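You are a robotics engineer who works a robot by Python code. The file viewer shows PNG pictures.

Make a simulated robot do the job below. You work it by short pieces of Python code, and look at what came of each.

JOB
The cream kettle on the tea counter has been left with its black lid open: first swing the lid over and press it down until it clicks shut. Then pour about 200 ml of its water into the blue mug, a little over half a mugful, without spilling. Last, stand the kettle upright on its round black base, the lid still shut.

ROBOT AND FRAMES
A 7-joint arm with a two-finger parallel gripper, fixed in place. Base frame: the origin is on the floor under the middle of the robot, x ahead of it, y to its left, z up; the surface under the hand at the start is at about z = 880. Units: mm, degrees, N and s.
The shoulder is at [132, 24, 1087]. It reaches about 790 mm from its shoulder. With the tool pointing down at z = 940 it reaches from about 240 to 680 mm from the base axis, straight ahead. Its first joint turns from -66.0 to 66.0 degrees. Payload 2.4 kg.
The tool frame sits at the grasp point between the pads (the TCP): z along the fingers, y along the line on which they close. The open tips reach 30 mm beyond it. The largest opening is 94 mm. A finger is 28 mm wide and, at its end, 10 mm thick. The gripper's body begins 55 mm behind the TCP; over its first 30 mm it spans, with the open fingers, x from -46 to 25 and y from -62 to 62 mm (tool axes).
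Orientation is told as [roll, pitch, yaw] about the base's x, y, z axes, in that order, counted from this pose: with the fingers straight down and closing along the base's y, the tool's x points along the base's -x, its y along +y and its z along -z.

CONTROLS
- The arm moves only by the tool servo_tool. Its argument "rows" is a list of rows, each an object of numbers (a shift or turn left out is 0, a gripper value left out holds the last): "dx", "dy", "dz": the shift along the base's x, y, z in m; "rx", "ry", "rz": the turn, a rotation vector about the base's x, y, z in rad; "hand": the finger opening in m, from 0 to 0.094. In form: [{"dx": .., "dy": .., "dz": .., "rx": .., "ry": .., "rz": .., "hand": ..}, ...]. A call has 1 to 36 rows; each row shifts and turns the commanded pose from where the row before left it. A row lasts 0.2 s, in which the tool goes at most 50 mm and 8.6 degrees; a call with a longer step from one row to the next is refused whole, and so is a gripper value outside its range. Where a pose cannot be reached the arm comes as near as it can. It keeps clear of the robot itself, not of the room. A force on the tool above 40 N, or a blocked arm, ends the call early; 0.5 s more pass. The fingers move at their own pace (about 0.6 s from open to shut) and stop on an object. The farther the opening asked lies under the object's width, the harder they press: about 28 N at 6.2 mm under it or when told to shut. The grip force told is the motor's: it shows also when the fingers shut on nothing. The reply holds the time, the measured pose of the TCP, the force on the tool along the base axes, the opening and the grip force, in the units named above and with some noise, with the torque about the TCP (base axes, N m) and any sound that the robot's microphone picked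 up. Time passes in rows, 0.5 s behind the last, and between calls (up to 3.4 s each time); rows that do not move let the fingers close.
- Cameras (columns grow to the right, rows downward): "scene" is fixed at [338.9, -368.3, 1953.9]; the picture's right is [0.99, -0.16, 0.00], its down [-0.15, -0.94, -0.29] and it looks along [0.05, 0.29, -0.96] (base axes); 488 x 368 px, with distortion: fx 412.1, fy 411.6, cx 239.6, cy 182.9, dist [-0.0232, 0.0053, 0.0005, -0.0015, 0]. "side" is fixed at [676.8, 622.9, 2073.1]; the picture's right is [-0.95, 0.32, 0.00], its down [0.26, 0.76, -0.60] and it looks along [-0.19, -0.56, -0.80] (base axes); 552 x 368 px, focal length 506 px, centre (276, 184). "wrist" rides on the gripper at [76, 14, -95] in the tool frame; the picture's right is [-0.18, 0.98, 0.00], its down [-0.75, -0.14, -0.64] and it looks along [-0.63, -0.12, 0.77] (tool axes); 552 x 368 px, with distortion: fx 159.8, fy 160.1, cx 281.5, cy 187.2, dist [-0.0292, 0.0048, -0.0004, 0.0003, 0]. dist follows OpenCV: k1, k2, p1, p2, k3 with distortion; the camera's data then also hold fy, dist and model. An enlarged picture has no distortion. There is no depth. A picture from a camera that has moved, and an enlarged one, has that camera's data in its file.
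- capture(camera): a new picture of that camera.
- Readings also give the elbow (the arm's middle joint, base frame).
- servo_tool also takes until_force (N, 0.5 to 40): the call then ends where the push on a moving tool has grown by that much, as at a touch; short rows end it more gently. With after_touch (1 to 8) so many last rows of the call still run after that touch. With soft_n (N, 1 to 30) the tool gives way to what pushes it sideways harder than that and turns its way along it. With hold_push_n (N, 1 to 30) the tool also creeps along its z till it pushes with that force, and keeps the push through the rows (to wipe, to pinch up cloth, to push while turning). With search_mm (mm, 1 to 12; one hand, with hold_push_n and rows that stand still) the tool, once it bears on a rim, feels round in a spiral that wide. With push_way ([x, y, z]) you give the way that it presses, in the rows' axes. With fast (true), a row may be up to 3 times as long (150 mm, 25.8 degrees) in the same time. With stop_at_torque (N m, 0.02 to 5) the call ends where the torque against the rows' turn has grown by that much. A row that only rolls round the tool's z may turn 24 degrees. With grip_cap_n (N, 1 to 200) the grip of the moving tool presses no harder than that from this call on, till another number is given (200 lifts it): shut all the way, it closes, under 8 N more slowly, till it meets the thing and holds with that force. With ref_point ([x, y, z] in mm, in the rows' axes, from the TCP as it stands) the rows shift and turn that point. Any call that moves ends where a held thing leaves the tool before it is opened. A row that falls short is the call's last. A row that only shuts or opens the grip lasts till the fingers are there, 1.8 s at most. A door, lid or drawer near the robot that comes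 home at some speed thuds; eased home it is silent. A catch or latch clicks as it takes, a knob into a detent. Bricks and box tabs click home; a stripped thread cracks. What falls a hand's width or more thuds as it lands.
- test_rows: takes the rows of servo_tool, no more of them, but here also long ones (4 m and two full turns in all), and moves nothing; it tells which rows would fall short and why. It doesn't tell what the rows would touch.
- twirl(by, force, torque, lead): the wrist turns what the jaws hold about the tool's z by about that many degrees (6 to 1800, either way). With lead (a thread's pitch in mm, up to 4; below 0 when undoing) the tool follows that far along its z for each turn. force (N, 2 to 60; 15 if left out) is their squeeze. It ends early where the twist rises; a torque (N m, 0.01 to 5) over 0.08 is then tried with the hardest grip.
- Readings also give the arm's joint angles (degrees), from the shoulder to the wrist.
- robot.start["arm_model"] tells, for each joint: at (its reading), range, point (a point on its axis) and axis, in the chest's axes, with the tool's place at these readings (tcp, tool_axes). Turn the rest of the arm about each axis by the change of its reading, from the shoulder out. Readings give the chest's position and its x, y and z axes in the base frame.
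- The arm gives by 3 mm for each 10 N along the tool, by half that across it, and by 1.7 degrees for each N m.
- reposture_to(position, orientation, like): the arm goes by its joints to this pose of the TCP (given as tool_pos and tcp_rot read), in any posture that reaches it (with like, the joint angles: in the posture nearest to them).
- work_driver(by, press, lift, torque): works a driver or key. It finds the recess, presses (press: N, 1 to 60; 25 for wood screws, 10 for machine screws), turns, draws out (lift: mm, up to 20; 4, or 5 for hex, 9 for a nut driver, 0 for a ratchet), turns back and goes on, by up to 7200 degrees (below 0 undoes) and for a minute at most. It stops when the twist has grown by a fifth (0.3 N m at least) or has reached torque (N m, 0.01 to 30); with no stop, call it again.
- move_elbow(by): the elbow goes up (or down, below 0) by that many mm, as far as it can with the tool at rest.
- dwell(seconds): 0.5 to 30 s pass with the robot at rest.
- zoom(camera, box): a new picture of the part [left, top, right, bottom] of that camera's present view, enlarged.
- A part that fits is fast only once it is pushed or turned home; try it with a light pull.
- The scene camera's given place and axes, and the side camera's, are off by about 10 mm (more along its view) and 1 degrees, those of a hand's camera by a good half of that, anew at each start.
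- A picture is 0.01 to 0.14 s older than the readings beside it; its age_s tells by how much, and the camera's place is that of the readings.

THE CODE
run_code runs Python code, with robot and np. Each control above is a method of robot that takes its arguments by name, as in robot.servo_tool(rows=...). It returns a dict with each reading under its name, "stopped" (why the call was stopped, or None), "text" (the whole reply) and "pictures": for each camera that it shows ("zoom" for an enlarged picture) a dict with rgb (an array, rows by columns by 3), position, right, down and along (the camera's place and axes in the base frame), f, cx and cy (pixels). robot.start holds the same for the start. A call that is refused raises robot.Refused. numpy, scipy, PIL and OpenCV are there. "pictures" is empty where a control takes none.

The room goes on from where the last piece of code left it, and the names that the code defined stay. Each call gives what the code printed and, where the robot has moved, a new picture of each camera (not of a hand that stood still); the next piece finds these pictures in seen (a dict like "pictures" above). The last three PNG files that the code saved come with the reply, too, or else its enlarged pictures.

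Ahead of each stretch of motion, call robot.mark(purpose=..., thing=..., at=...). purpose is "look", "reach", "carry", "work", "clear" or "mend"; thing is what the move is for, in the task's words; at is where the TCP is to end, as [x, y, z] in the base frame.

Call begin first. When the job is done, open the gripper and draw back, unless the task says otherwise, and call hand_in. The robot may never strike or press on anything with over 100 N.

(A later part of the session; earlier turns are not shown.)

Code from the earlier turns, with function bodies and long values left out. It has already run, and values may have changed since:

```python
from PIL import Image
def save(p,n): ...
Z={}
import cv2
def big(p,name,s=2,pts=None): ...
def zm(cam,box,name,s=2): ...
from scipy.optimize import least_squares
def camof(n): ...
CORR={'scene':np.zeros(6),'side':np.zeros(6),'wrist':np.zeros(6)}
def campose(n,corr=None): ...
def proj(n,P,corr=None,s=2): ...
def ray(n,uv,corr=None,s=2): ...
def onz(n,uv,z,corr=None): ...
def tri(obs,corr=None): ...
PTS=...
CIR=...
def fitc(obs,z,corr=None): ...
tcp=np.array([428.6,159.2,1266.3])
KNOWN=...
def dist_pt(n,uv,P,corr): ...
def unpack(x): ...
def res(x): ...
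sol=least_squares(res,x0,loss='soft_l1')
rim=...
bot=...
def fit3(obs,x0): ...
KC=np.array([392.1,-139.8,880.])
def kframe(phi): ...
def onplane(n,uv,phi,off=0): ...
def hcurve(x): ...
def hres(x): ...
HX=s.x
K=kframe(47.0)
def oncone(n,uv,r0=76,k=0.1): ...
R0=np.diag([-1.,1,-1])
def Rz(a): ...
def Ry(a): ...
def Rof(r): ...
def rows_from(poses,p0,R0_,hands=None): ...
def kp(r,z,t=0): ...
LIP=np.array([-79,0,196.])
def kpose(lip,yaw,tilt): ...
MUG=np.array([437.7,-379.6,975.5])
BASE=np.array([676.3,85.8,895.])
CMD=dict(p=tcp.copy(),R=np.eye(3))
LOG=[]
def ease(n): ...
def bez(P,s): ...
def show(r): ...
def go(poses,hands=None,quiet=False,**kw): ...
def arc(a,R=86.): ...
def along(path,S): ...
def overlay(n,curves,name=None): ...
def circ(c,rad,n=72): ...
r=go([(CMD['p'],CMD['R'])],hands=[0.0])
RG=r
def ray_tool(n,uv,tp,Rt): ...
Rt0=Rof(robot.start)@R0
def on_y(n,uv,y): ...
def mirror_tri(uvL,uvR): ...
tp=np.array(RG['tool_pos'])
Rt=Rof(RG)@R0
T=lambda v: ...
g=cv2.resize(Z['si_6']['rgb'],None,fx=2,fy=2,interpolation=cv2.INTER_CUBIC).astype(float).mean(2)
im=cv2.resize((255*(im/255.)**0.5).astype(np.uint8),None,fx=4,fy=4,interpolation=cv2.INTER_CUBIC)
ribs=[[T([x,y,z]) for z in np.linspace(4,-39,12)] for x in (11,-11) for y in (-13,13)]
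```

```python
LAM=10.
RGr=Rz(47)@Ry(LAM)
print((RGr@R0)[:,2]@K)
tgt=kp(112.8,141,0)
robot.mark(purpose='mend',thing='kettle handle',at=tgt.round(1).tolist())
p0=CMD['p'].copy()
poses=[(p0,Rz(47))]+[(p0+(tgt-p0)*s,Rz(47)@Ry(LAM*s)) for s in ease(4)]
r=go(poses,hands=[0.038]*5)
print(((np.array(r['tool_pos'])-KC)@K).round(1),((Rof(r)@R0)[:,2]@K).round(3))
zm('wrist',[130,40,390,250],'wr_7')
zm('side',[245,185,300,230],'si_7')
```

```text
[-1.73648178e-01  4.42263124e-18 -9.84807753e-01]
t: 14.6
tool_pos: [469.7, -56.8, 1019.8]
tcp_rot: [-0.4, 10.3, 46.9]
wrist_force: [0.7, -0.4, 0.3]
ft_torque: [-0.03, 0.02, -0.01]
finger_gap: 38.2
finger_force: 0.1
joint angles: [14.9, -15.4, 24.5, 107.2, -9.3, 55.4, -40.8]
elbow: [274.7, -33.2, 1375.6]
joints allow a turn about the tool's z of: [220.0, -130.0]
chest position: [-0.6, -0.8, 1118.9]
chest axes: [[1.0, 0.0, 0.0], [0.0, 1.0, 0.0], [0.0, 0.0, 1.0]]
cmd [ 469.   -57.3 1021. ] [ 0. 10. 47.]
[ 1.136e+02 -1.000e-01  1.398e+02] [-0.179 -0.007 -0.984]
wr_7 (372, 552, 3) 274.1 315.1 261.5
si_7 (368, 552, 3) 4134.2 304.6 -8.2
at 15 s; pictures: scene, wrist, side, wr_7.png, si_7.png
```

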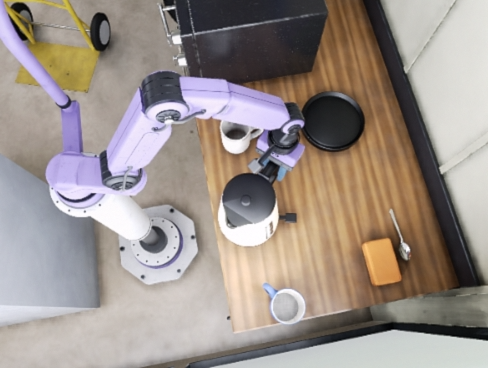

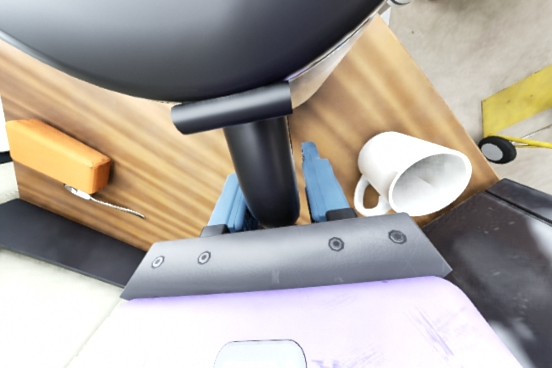

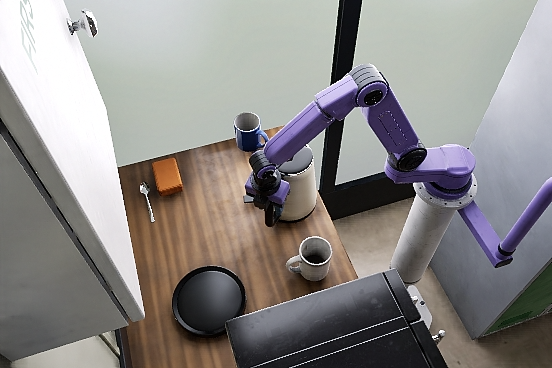

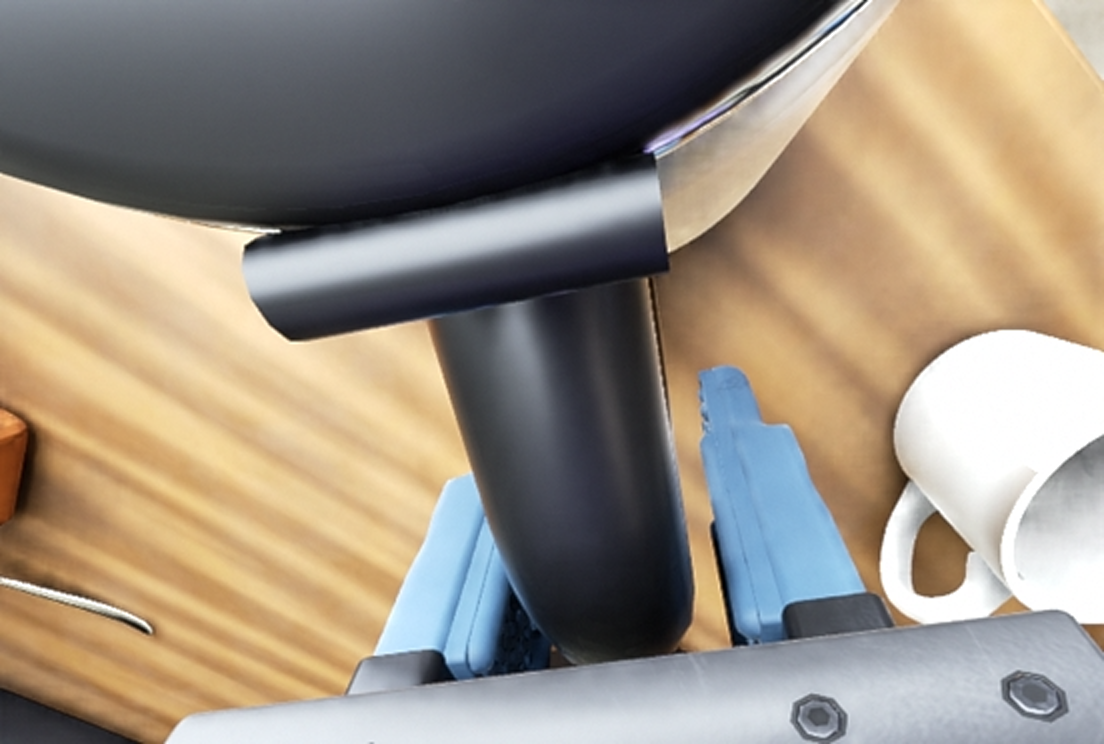

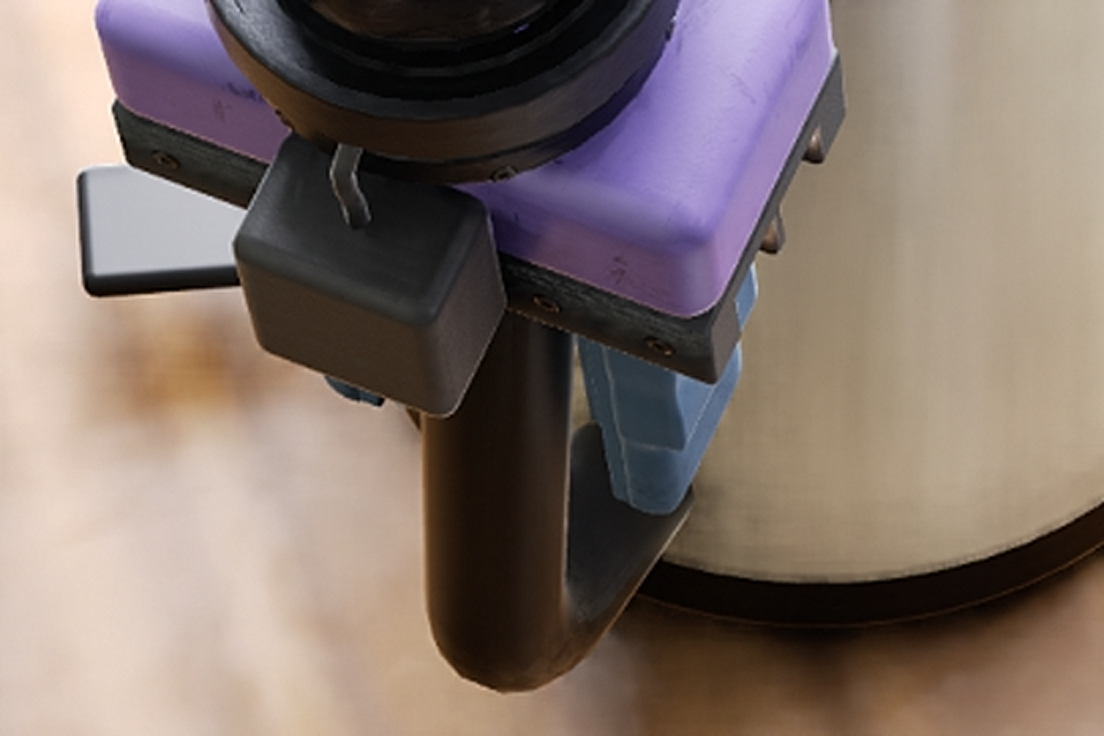

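```python
r=go([(CMD['p'],CMD['R'])],hands=[0.0]); RG=r
zm('wrist',[130,40,390,250],'wr_ref')
tgt=CMD['p']+[0,0,25]
robot.mark(purpose='carry',thing='kettle',at=tgt.round(1).tolist())
p0=CMD['p'].copy()
r=go([(p0+(tgt-p0)*s,CMD['R']) for s in ease(7)]+[(tgt,CMD['R'])]*2)
print(((np.array(r['tool_pos'])-KC)@K).round(1),((Rof(r)@R0)[:,2]@K).round(3))
zm('wrist',[130,40,390,250],'wr_8')
zm('side',[235,115,325,235],'si_8')
```

```text
t: 15.3
tool_pos: [469.7, -56.8, 1019.8]
tcp_rot: [-0.5, 10.3, 46.9]
wrist_force: [0.1, -0.3, 0.0]
mean force: [0.14, -0.15, 0.03]
ft_torque: [-0.04, 0.03, 0.0]
finger_gap: 27.8
finger_force: 28.1
joint angles: [14.8, -15.4, 24.5, 107.2, -9.4, 55.4, -40.7]
elbow: [274.7, -33.2, 1375.6]
joints allow a turn about the tool's z of: [220.0, -130.0]
chest position: [-0.6, -0.8, 1118.9]
chest axes: [[1.0, 0.0, 0.0], [0.0, 1.0, 0.0], [0.0, 0.0, 1.0]]
cmd [ 469.   -57.3 1021. ] [ 0. 10. 47.]
wr_ref (372, 552, 3) 274.1 315.1 261.5
t: 17.2
tool_pos: [470.2, -58.5, 1045.0]
tcp_rot: [-0.3, 9.9, 47.1]
wrist_force: [-1.0, -1.1, -9.0]
mean force: [-1.07, -0.41, -9.03]
ft_torque: [0.13, -0.1, -0.02]
finger_gap: 27.8
finger_force: 27.9
joint angles: [14.8, -15.1, 21.6, 105.4, -8.7, 59.9, -41.9]
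elbow: [265.7, -34.3, 1382.9]
joints allow a turn about the tool's z of: [220.0, -130.0]
chest position: [-0.5, -0.8, 1118.9]
chest axes: [[1.0, 0.0, -0.0001], [0.0, 1.0, 0.0], [0.0001, 0.0, 1.0]]
cmd [ 469.   -57.3 1046. ] [ 0. 10. 47.]
[112.7  -1.7 165. ] [-0.172 -0.006 -0.985]
wr_8 (372, 552, 3) 274.1 315.1 261.5
si_8 (368, 552, 3) 1550.3 263.7 211.6
at 17 s; pictures: scene, wrist, side, wr_ref.png, wr_8.png, si_8.png
```

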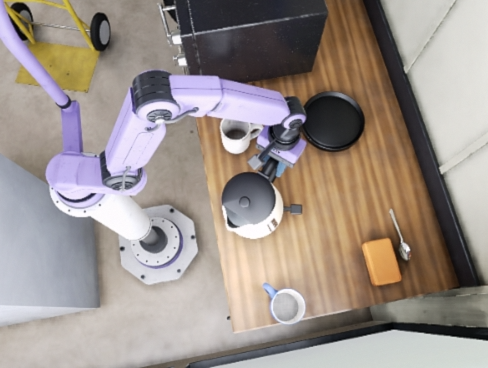

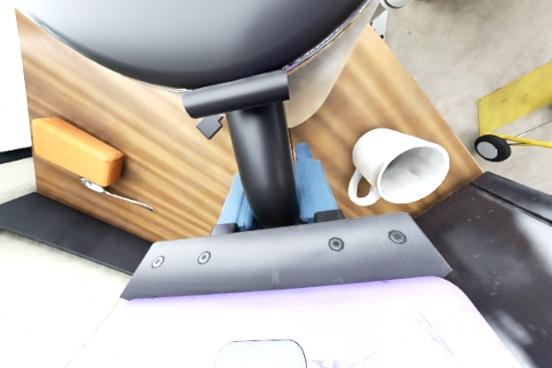

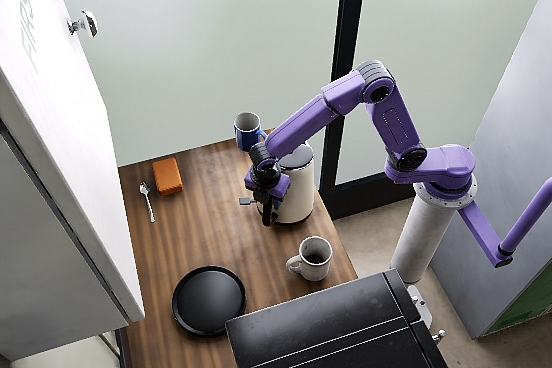

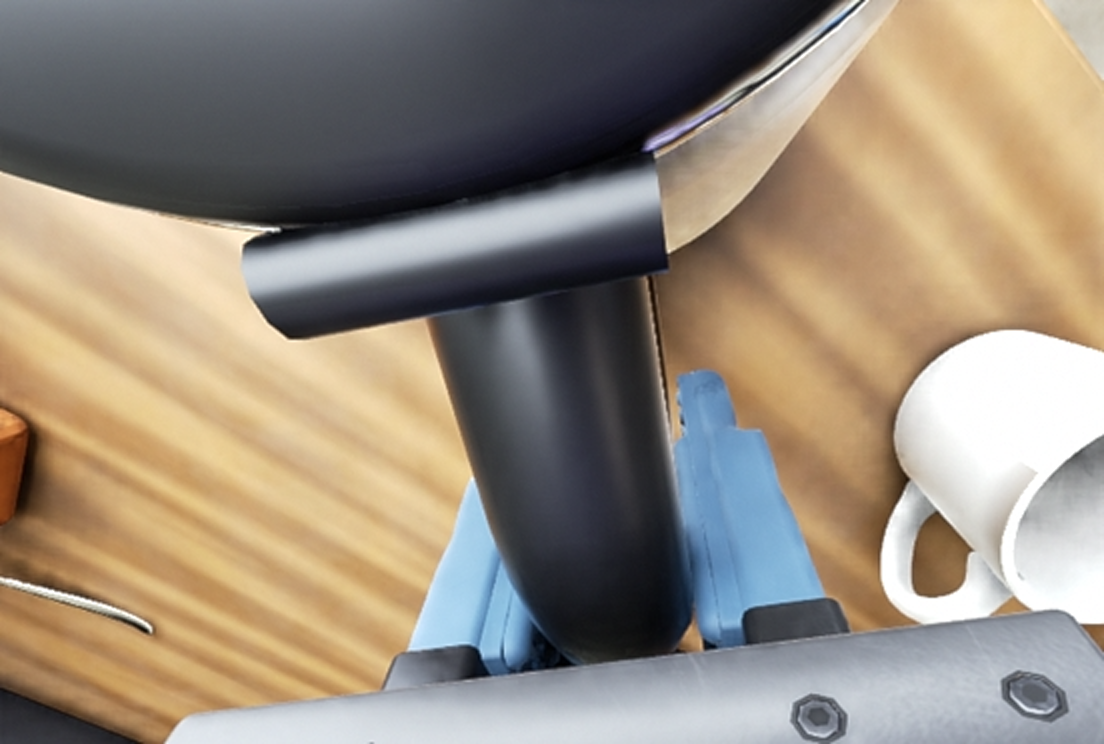

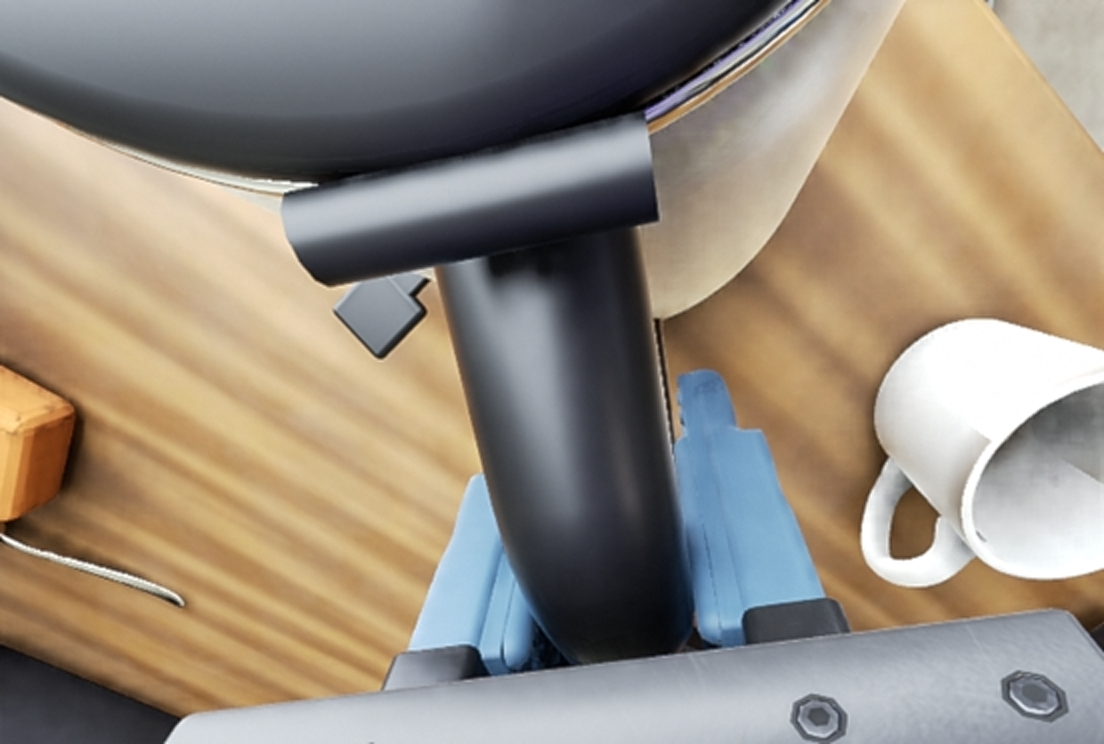

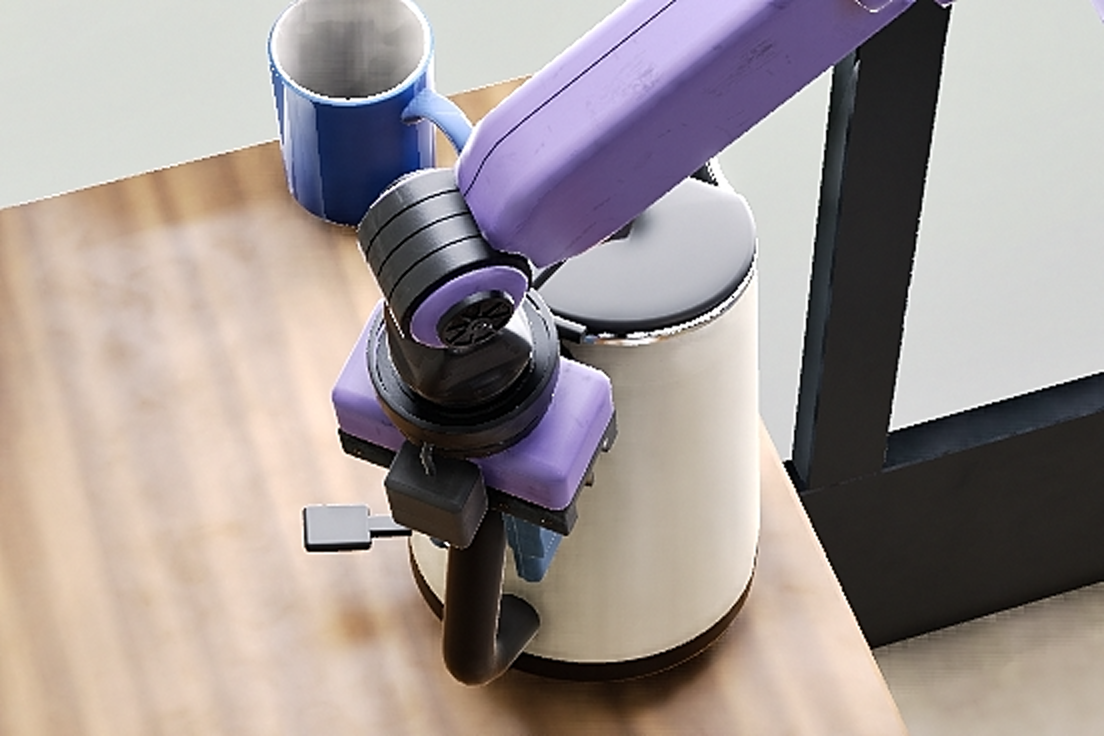

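```python
R8=LOG[-1]
def toK(P): return (np.array(P)-KC)@K
# hinge barrel corners from the two still views
for a,b in (((662,200),(656,153)),((680,332),(668,269)),((243,410),(290,338))):
    P,e=tri([('wr_5',a),('wr_ref',b)]); print(toK(P).round(1),np.abs(e).max().round(2))
feat=[(toK(onz('wr_ref',(668,269),1080)),[('wr_8',(659,220))]),(toK(onz('wr_ref',(290,338),1080)),[('wr_8',(328,285))]),
      (toK(tri(PTS['sw1'])[0]),[('wr_8',(380,356)),('si_8',(307,547))]),(toK(tri(PTS['sw2'])[0]),[('wr_8',(334,313)),('si_8',(303,508))]),(toK(tri(PTS['sw3'])[0]),[('wr_8',(423,316)),('si_8',(370,545))])]
def mv(x,P): return KC+K@(Ry(-x[0])@P+[x[1],x[3],x[2]])
s=least_squares(lambda x:np.concatenate([dist_pt(n,uv,mv(x,P),None) for P,o in feat for n,uv in o]),[8,20,10,0]); print(s.x.round(2),np.abs(s.fun).max())
A=(np.eye(3)-Ry(-s.x[0]))[np.ix_([0,2],[0,2])]; dt=toK(R8['tool_pos'])-toK(RG['tool_pos'])
print('pivot',np.linalg.solve(A,s.x[1:3]-dt[[0,2]]))
print('F',np.array(R8['mean force'])@K,'T',np.array(R8['ft_torque'])@K)
print('front edge',toK(mv(s.x,np.array([-78,0,0.]))),'com',toK(mv(s.x,np.array([4,0,70.]))))
```

```text
[ 57.1  13.5 194.2] 0.1
[ 64.5  13.4 195.6] 0.01
[ 64.  -16.8 196.6] 0.06
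[ 8.56 26.78  9.55  0.03] 1.8841114209334364
pivot [118.33323494 177.06424593]
F [-1.02959326  0.50292913 -9.03      ] T [ 0.01552442 -0.16327582 -0.02      ]
front edge [-5.03475315e+01  2.58835821e-02 -2.06116422e+00] com [2.03148626e+01 2.58835821e-02 7.93687201e+01]
at 17 s; pictures: none, as the robot has not moved
```

```python
p0=CMD['p'].copy(); v=np.array([157.3,0,203.])
poses=[(p0+K@(Ry(8.4*s)@v-v),CMD['R']) for s in ease(7)]
robot.mark(purpose='mend',thing='kettle',at=poses[-1][0].round(1).tolist())
r=go(poses+[poses[-1]]*2,hands=[None]*8+[0.044])
print(toK(r['tool_pos']).round(1))
zm('wrist',[130,40,390,250],'wr_9')
zm('scene',[215,125,315,255],'sc_9')
zm('side',[225,125,315,245],'si_9')
```

```text
t: 19.7
tool_pos: [489.0, -38.8, 1021.6]
tcp_rot: [-0.4, 10.2, 47.1]
wrist_force: [-0.4, 0.2, 0.7]
mean force: [-0.74, -0.45, -1.43]
ft_torque: [0.0, 0.01, -0.01]
finger_gap: 44.1
finger_force: 0.0
joint angles: [12.6, -15.4, 27.3, 102.3, -8.8, 57.6, -39.2]
elbow: [286.6, -23.5, 1366.7]
joints allow a turn about the tool's z of: [220.0, -130.0]
chest position: [-0.6, -0.8, 1118.9]
chest axes: [[1.0, 0.0, 0.0], [0.0, 1.0, 0.0], [0.0, 0.0, 1.0]]
cmd [ 488.1  -36.8 1020.8] [ 0. 10. 47.]
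[140.   -2.  141.6]
wr_9 (372, 552, 3) 274.1 315.1 261.5
sc_9 (372, 488, 3) 1177.5 171.1 165.8
si_9 (368, 552, 3) 1550.3 294.4 180.9
at 20 s; pictures: scene, wrist, side, wr_9.png, sc_9.png, si_9.png
```

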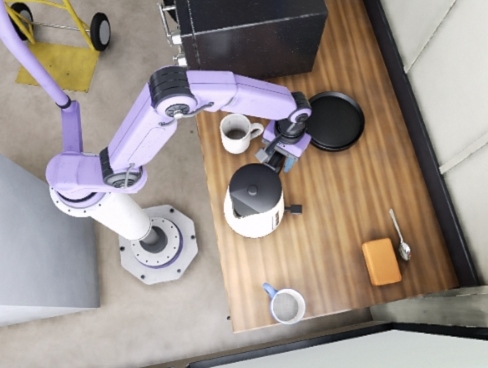

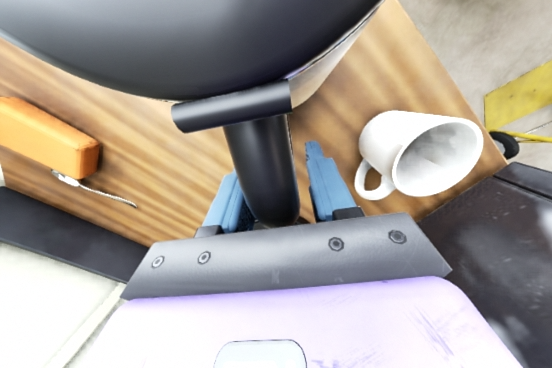

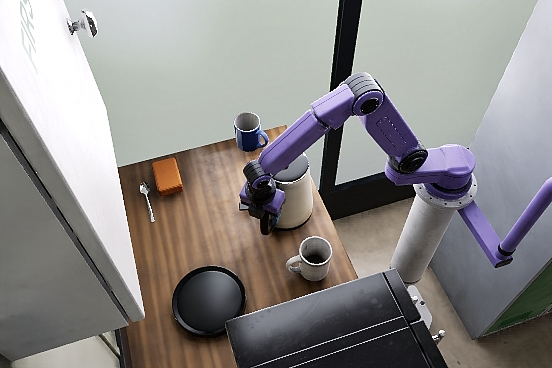

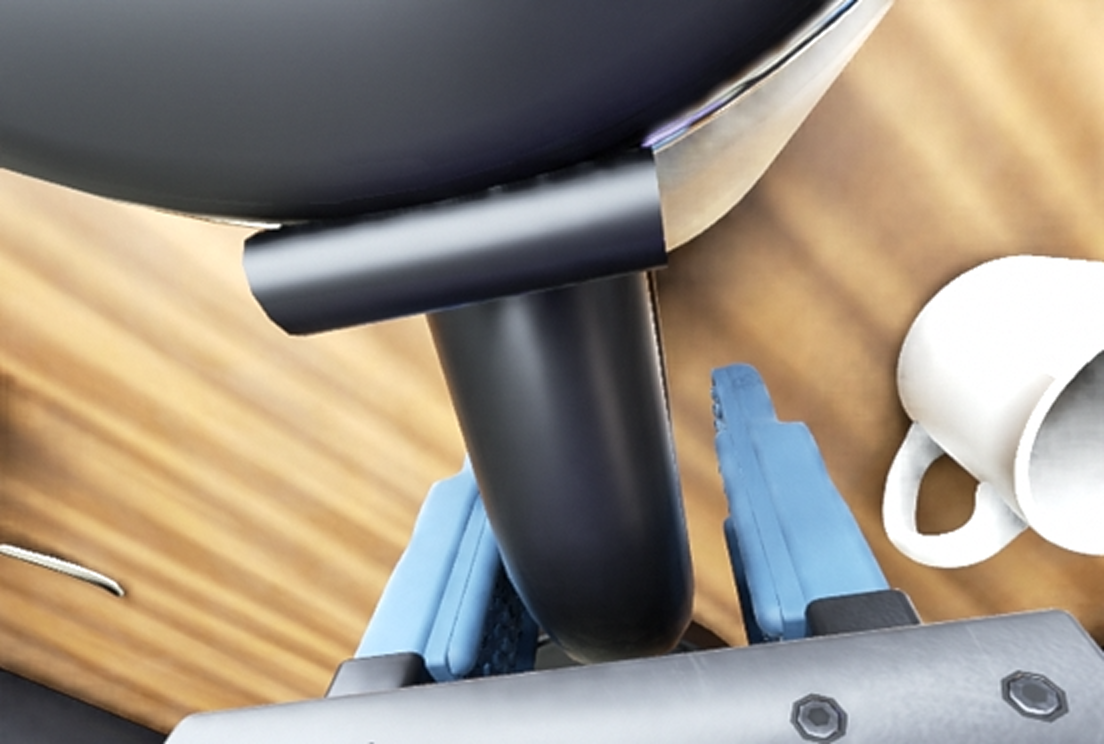

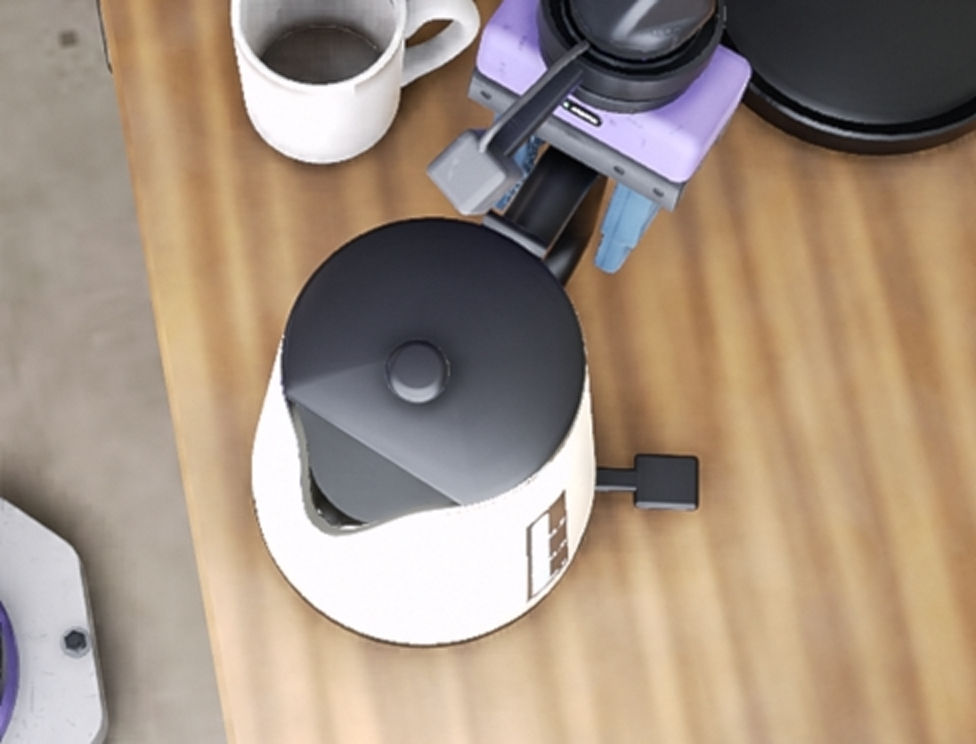

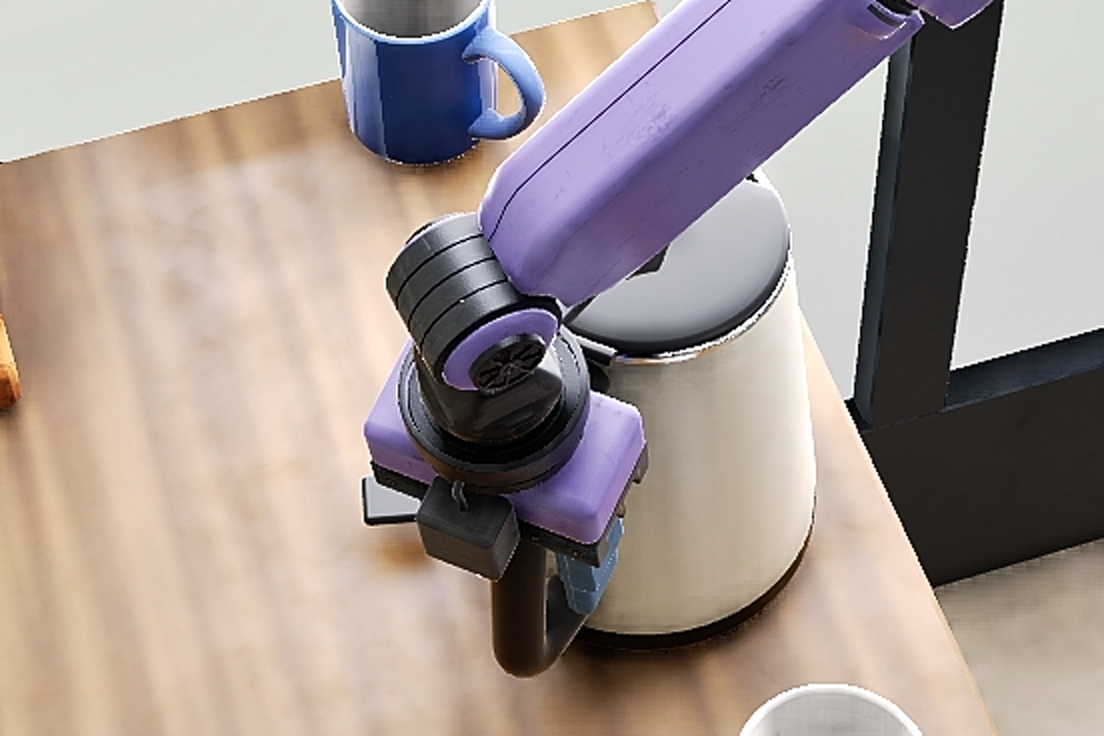

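```python
def shift(a,b,uv,w=22):
    A=cv2.cvtColor(cv2.resize(Z[a]['rgb'],None,fx=4,fy=4,interpolation=cv2.INTER_CUBIC),cv2.COLOR_RGB2GRAY); B=cv2.cvtColor(cv2.resize(Z[b]['rgb'],None,fx=4,fy=4,interpolation=cv2.INTER_CUBIC),cv2.COLOR_RGB2GRAY)
    u,v=int(uv[0]*2),int(uv[1]*2); W=w*4
    m=cv2.matchTemplate(B,A[v-W:v+W,u-W:u+W],cv2.TM_CCOEFF_NORMED); _,q,_,l=cv2.minMaxLoc(m); return ((l[0]+W)/2,(l[1]+W)/2),q
for uv,z in (((378,430),1101.5),((636,531),906),((295,565),1076)):
    uv2,q=shift('sc_5','sc_9',uv); print(toK(onz('sc_5',uv,z)).round(1),(toK(onz('sc_9',uv2,z))-toK(onz('sc_5',uv,z))).round(1),round(q,2))
print(toK(onz('wr_ref',(668,269),1076)).round(1),toK(onz('wr_9',(667,265),1076)).round(1))
print('water',fit3([('sc_w',[(450,167),(350,181),(280,217),(550,187),(620,226),(665,270)]),('wr_1',[(353,0),(353,50),(364,120),(385,175),(420,222),(672,30),(665,80),(640,150)])],[392,-140,930,70]))
print('floor',fit3([('sc_w',[(450,184),(350,197),(280,235),(550,203),(620,246),(665,298)]),('wr_1',[(366,0),(364,50),(374,120),(397,175),(660,30),(654,80)])],[392,-140,905,72]))
for nm,pts in (('water',[(450,167),(350,181),(280,217),(550,187),(620,226),(665,270)]),('floor',[(450,184),(350,197),(280,235),(550,203),(620,246),(665,298)])):
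    print(nm,[oncone('sc_w',uv,75,0.1) for uv in pts])
print('marks',[oncone('sc_w',uv,78.5,0.1) for uv in [(645,548),(647,578),(650,606)]])
im=Z['wr_1']['rgb'][0:150,120:370]; Image.fromarray(cv2.resize((255*(im/255.)**2.2).astype(np.uint8),None,fx=4,fy=4,interpolation=cv2.INTER_CUBIC)).save('a.png')
```

```text
[-13.1   0.3 221.5] [27.1 -0.   0. ] 0.99
[ 53.4 -96.8  26. ] [27.2 -0.1  0. ] 0.96
[-68.6   2.2 196. ] [26.8 -0.1  0. ] 0.98
[ 64.4  13.4 196. ] [ 90.5  13.7 196. ]
water (array([ 392.6, -142.7,  931.7,   74. ]), array([-0.8,  1. ,  2.3, -1.3, -0.9, -0.5, -1.9, -1.8,  0. ,  2.3,  3.5,
        2.3, -0.2, -3.9]))
floor (array([ 392.3, -141.9,  923.6,   70.9]), array([-1.2,  1. ,  2.3, -0.8, -0.5, -0.4, -1.4, -0.9,  1. ,  2.4,  0.5,
       -2.1]))
water [[np.float64(54.5)], [np.float64(64.0)], [np.float64(79.25)], [np.float64(55.5)], [np.float64(64.25)], [np.float64(81.25)]]
floor [[np.float64(28.5)], [np.float64(39.0)], [np.float64(49.25)], [np.float64(31.5)], [np.float64(34.0)], [np.float64(36.75)]]
marks [[np.float64(91.25)], [np.float64(58.75)], [np.float64(25.25)]]
at 20 s; pictures: a.png
```

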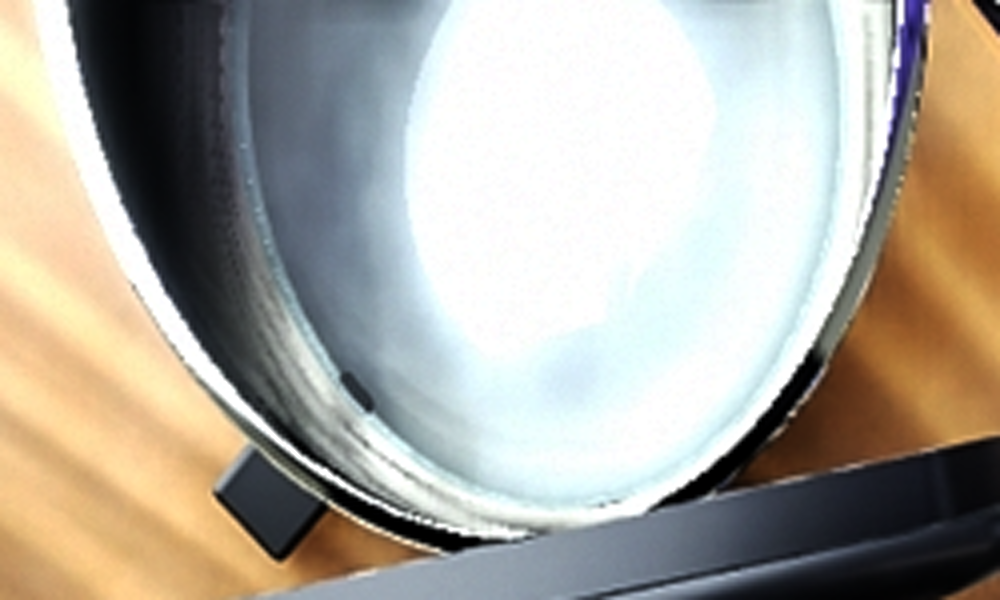

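```python
KC0=KC.copy(); KC=KC0+K@np.array([27.1,0,0])
LAM=1.5
RC=Ry(LAM)@Rz(180)
G=np.array([78.8,0,153.])
def kpose(lip,yaw,tilt):
    R=Rz(yaw)@Ry(-tilt); return np.array(lip)+R@(G-LIP),R@RC
p0=CMD['p'].copy()
N=22
tt=np.arange(1,N+1)/N
sm=lambda x:(lambda y:y*y*(3-2*y))(np.clip(x,0,1))
k0=toK(p0)
poses=[]
for t in tt:
    z=k0[2]+(250-k0[2])*sm(t/0.33)-10*sm((t-0.8)/0.2); rr=k0[0]+(84-k0[0])*sm((t-0.3)/0.7)
    poses.append((kp(rr,z,-0.7*t),Rz(47)@Ry(10+(LAM-10)*sm(t/0.6))@Rz(-180*sm((t-0.24)/0.76))))
plan=poses+[(kp(78.8,153),Rz(47)@RC),(kp(78.8,190),Rz(47)@RC),kpose(MUG+[-20,70,80],30,35),kpose(MUG+[10,3,45],18,50),kpose(MUG+[10,3,15],18,65),kpose(MUG+[10,3,15],18,88),kpose(MUG+[10,3,50],18,45),
 kpose(MUG+[20,100,130],50,10),kpose(MUG+[150,280,140],110,0),(BASE+Rz(160)@G+[0,0,30],Rz(160)@RC),(BASE+Rz(160)@G,Rz(160)@RC),(BASE+Rz(160)@G+[-30,0,120],Rz(160)@RC)]
print(robot.test_rows(rows=rows_from(plan,CMD['p'],CMD['R']))['text'])
robot.mark(purpose='mend',thing='kettle handle',at=kp(78.8,153).round(1).tolist())
r=go(poses,fast=True)
print(toK(r['tool_pos']).round(1))
zm('wrist',[150,60,410,270],'wr_10')
zm('scene',[215,115,315,245],'sc_10')
zm('side',[215,125,305,245],'si_10')
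```

```text
every row is in reach
t: 24.5
tool_pos: [469.2, -58.2, 1117.0]
tcp_rot: [-0.4, -1.3, -133.4]
wrist_force: [0.2, 0.3, -0.1]
ft_torque: [-0.03, 0.01, 0.03]
finger_gap: 44.1
finger_force: 0.1
joint angles: [-6.1, 17.9, 12.7, 100.7, -1.0, 67.5, 121.9]
elbow: [219.6, -4.5, 1395.1]
joints allow a turn about the tool's z of: [50.0, -310.0]
chest position: [-0.6, -0.8, 1118.9]
chest axes: [[1.0, 0.0, 0.0], [0.0, 1.0, 0.0], [0.0, 0.0, 1.0]]
cmd [ 468.4  -59.  1120. ] [   0.    -1.5 -133. ]
[ 85.2  -0.7 237. ]
wr_10 (372, 552, 3) 275.8 278.9 225.8
sc_10 (372, 488, 3) 1177.5 171.0 194.5
si_10 (368, 552, 3) 1550.3 325.1 180.9
at 24 s; pictures: scene, wrist, side, wr_10.png, sc_10.png, si_10.png
```

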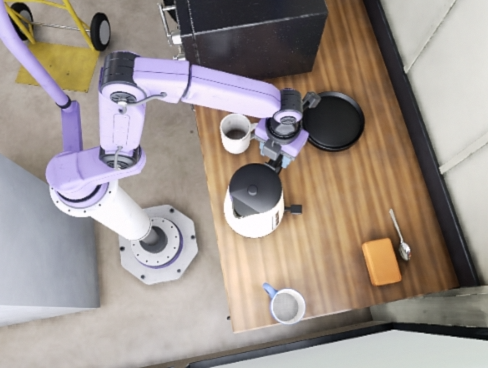

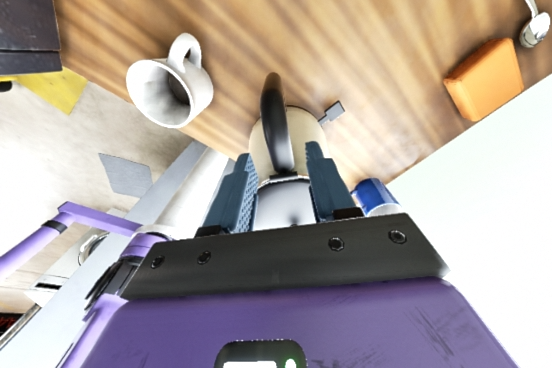

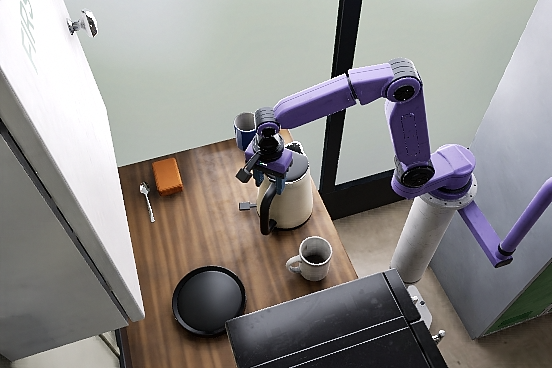

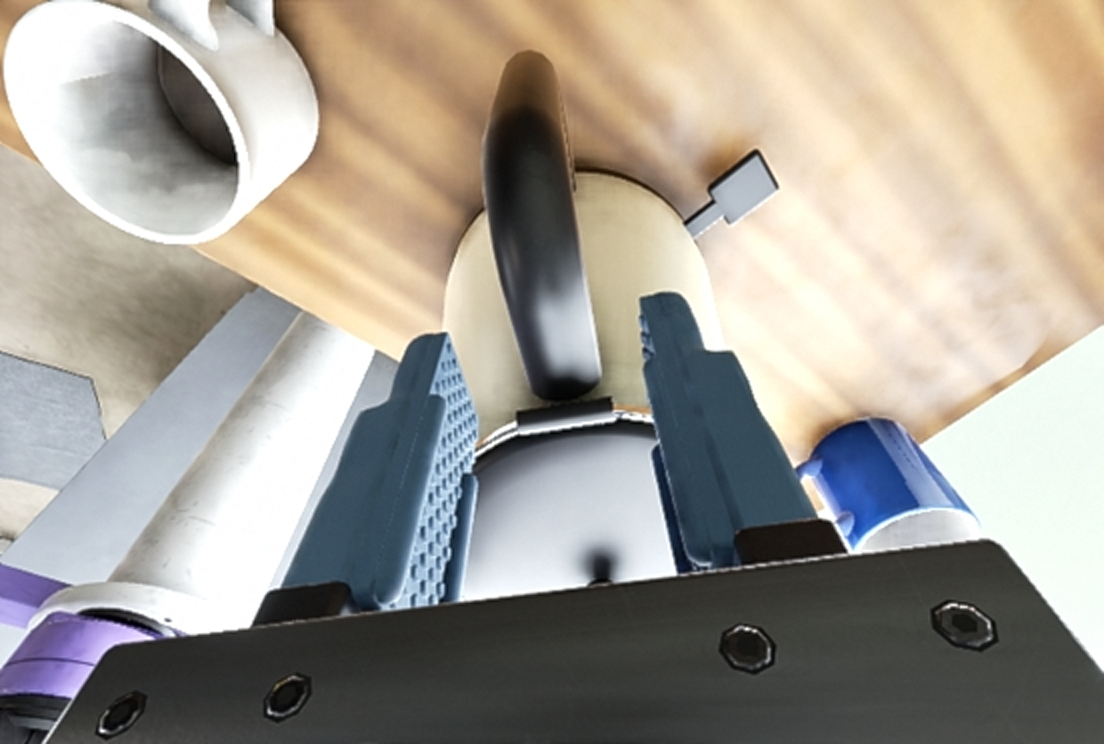

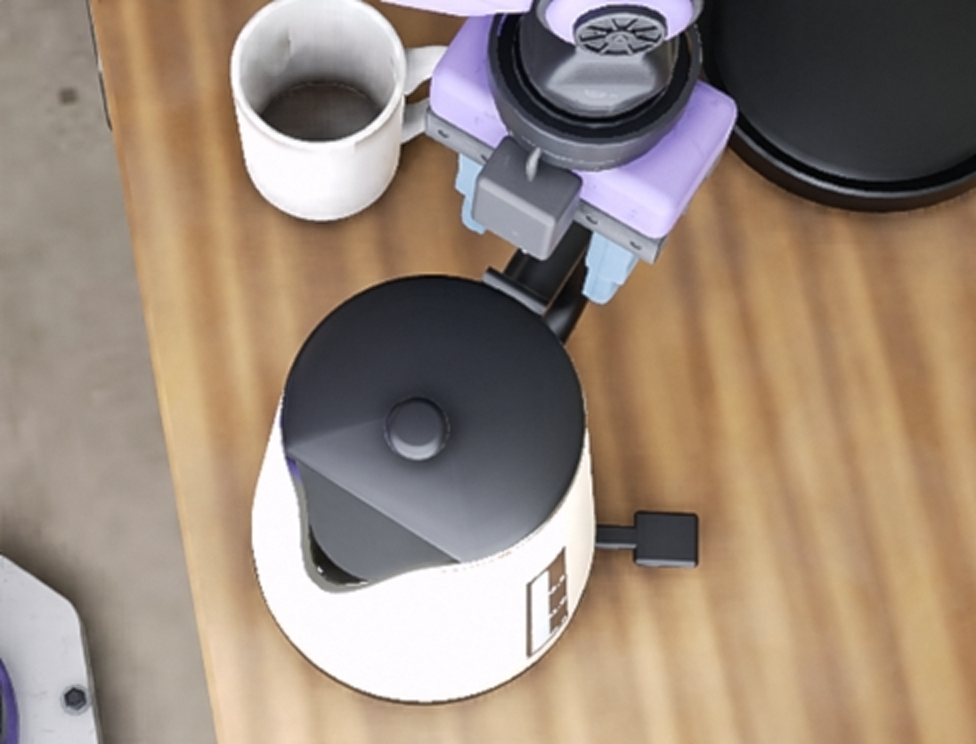

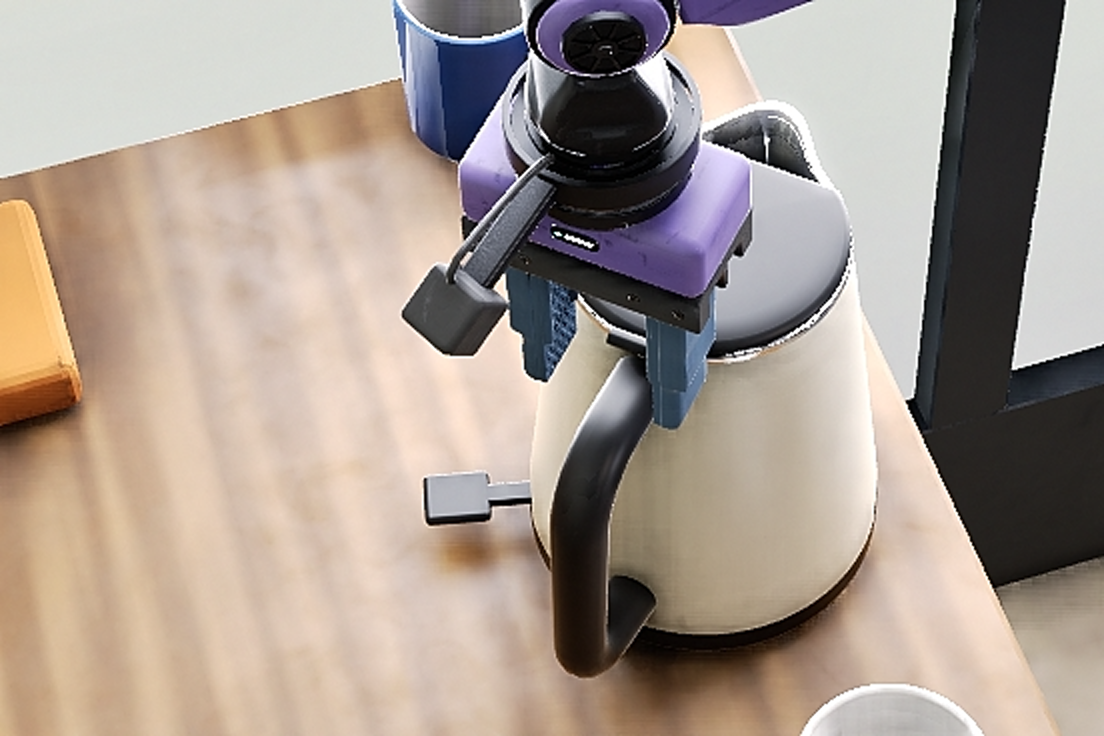

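```python
CORR_old={k:v.copy() for k,v in CORR.items()}
CIR['white']+= [('wr_10',[(4,75),(247,175),(185,245),(100,211)]),('wr_1',[(893,372),(800,464),(750,415),(845,326)])]
CIR['base']+= [('wr_1',[(642,598),(550,673)])]
CIR['blue']+= [('wr_m',[(200,288),(400,436),(540,479),(655,350),(600,176),(100,172),(635,440)])]
PTS['sw1n']=[('wr_10',(756,149)),('sc_10',(698,513)),('si_10',(426,521))]
PTS['sw2n']=[('wr_10',(778,187)),('sc_10',(698,562)),('si_10',(423,477))]
PTS['knob2']=[('sc_2',(424,373)),('si_2',(631,136)),('wr_2',(547,532)),('wr_3',(546,579))]
def tpose(r): return np.array(r['tool_pos']),Rof(r)@R0
tp,Rt=tpose(LOG[-1])
KNOWN2=KNOWN[:4]+KNOWN[8:]
t0,R0t=tpose(robot.start)
KNOWN2+=[('wr_f1',(690,113),t0+R0t@[14,-47.7,30],.5),('wr_f1',(765,263),t0+R0t@[-14,-47.7,30],.5),('wr_f2',(242,104),t0+R0t@[14,47.7,30],.5),('wr_f2',(236,270),t0+R0t@[-14,47.7,30],.5),
 ('si_10',(546,381),tp+Rt@[14,22.7,30],1),('si_10',(654,424),tp+Rt@[14,-22.7,30],1)]
t5,R5=tpose(LOG[4]); print(t5)
KNOWN2+=[('si_6',(374,468),t5+R5@[-14,-15,30],1),('si_6',(551,541),t5+R5@[-14,15,30],1)]
KNOWN=KNOWN2
sol=least_squares(res,sol.x,loss='soft_l1'); corr,cs=unpack(sol.x); CORR.update(corr)
print({k:v.round(2) for k,v in corr.items()}); print({k:v.round(1) for k,v in cs.items()}, sol.cost)
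for k,o in PTS.items():
    P,r_=tri(o); print(k,P.round(1),np.abs(r_).max().round(1))
for n,uv,P,s in KNOWN: print(n,dist_pt(n,uv,P,corr).round(1))
print(fit3(rim,[390,-135,1075,55])); print(fit3(bot,[390,-135,880,75]))
print('barrel outer',[toK(onz('wr_10',uv,1075)).round(1) for uv in ((516,411),(610,397))],[toK(onz('wr_9',uv,1078)).round(1) for uv in ((667,265),(295,335))])
```

```text
[ 476.   -51.6 1021.7]
{'scene': array([-3.29,  3.31, -0.45,  0.19, -0.1 ,  1.54]), 'side': array([ 0.6 ,  0.09, 11.3 , -0.47, -0.47,  0.08]), 'wrist': array([-0.88,  1.  ,  7.07, -0.11,  0.56,  0.23])}
{'base': array([677.5,  85.8, 900.3,  89.8]), 'blue': array([ 436.6, -381.8,  973.6,   39.7]), 'white': array([400.5,  81.1, 973.7,  39.9])} 19.405239726730464
corner [ 302.8 -417.6  875.6] 0.4
knob [ 441.8  -87.1 1155. ] 0.5
lidA [ 453.  -131.9 1181.3] 0.4
lidB [ 392.5  -80.4 1178.5] 0.0
spout [ 335.6 -196.8 1074.2] 0.8
sw1 [ 516.1 -158.6  903.5] 0.3
sw2 [ 510.9 -180.8  903.6] 0.2
sw3 [ 488.3 -152.   902.4] 0.4
mwb [ 658.5  251.2 1143.9] 0.4
mwf [ 306.6  254.1 1144.2] 0.4
mwbb [660.1 254.5 884.6] 1.2
sw1n [ 534.8 -138.2  902. ] 0.8
sw2n [ 529.6 -160.9  902.8] 0.5
knob2 [ 381.  -151.5 1100.8] 1.2
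sc_g [ 0.1 -0.4 -0.2]
sc_g [-0.   0.9  0.6]
si_g [ 0.2 -1.5  0.7]
si_g [-0.6 -1.6  1. ]
sc_all [ 5.8  0.9 -0.8]
wr_f1 [-0.4  0.  -0.2]
wr_f1 [ 0.3 -0.1  0.3]
wr_f2 [-0.1 -0.2 -0.1]
wr_f2 [ 0.1 -0.3 -0. ]
si_10 [-0.6  1.5 -1. ]
si_10 [-0.3  0.2 -0.1]
si_6 [ 0.4 -0.  -0.1]
si_6 [ 0.3 -0.6  0.3]
(array([ 391.3, -140.1, 1072.8,   59.5]), array([ 0.2,  0.3, -0.6,  1.4, -0.9, -0.1, -1.1,  0.1,  1. ,  0.2,  0.3,
        0. ,  0.3, -0.7,  0.7, -0.6, -0.8,  0.3]))
(array([ 391.6, -141. ,  882.2,   79.2]), array([-0.5,  1.2, -0. ,  0.9, -0.7,  0.6,  0.4, -0.3,  1. ,  1. , -1.1,
       -0.5, -0.3,  1.2, -1.5, -1.5,  0. ]))
barrel outer [array([ 61.9,  13.6, 195. ]), array([ 61.6, -14.3, 195. ])] [array([ 62.9,  13.4, 198. ]), array([ 62.7, -15.1, 198. ])]
at 24 s; pictures: none, as the robot has not moved
```

```python
KC=np.array([391.4,-140.5,878.])+K@np.array([27.2,0,0])
MUG=np.array([436.6,-381.8,973.6]); BASE=np.array([677.6,85.8,893.5])
p0=CMD['p'].copy(); tgt=kp(78.0,163,0)
robot.mark(purpose='reach',thing='kettle handle',at=kp(78.6,154).round(1).tolist())
Rg=Rz(47.3)@RC
r=go([(p0+(tgt-p0)*s,Rg) for s in ease(7)],hands=[0.040]*7)
print(toK(r['tool_pos']).round(1),((Rof(r)@R0)[:,2]@K).round(3))
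if not r['stopped']:
    e=toK(r['tool_pos'])-[78.6,0,0]; p0=CMD['p'].copy()
    r=go([(p0-K@np.array([e[0],e[1],0])*min(1,i/2)-[0,0,1.5*i],Rg) for i in range(1,11)],until_force=3)
    print(toK(r['tool_pos']).round(1),((Rof(r)@R0)[:,2]@K).round(3))
zm('wrist',[150,50,410,260],'wr_11')
zm('scene',[235,140,300,200],'sc_11')
zm('side',[245,165,305,225],'si_11')
```

```text
t: 26.2
tool_pos: [462.7, -63.6, 1040.1]
tcp_rot: [-0.3, -1.3, -132.8]
wrist_force: [0.5, 0.3, 0.5]
ft_torque: [0.0, -0.03, -0.02]
finger_gap: 40.0
finger_force: 0.0
joint angles: [-6.3, 19.1, 18.6, 110.9, -1.2, 51.4, 120.8]
elbow: [248.4, -11.5, 1384.8]
joints allow a turn about the tool's z of: [50.0, -310.0]
chest position: [-0.6, -0.8, 1118.9]
chest axes: [[1.0, 0.0, 0.0], [0.0, 1.0, 0.0], [0.0, 0.0, 1.0]]
cmd [ 463.1  -63.6 1041. ] [   0.    -1.5 -132.7]
[ 77.7   0.3 162.1] [-0.023  0.005 -1.   ]
t: 28.4
tool_pos: [465.1, -65.5, 1026.0]
tcp_rot: [-0.2, -1.3, -132.8]
wrist_force: [-0.4, -0.6, 1.7]
ft_torque: [-0.06, -0.01, 0.02]
finger_gap: 40.0
finger_force: 0.1
joint angles: [-6.3, 19.2, 20.3, 111.6, -1.4, 49.0, 120.8]
elbow: [256.4, -11.6, 1383.7]
joints allow a turn about the tool's z of: [50.0, -310.0]
chest position: [-0.6, -0.8, 1118.9]
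chest axes: [[1.0, 0.0, 0.0], [0.0, 1.0, 0.0], [0.0, 0.0, 1.0]]
cmd [ 464.   -63.1 1026. ] [   0.    -1.5 -132.7]
[ 77.9  -2.8 148. ] [-0.023  0.003 -1.   ]
wr_11 (372, 552, 3) 275.4 278.9 243.8
sc_11 (372, 488, 3) 2551.6 70.9 266.1
si_11 (368, 552, 3) 3100.6 282.1 116.5
at 28 s; pictures: scene, wrist, side, wr_11.png, sc_11.png, si_11.png
```

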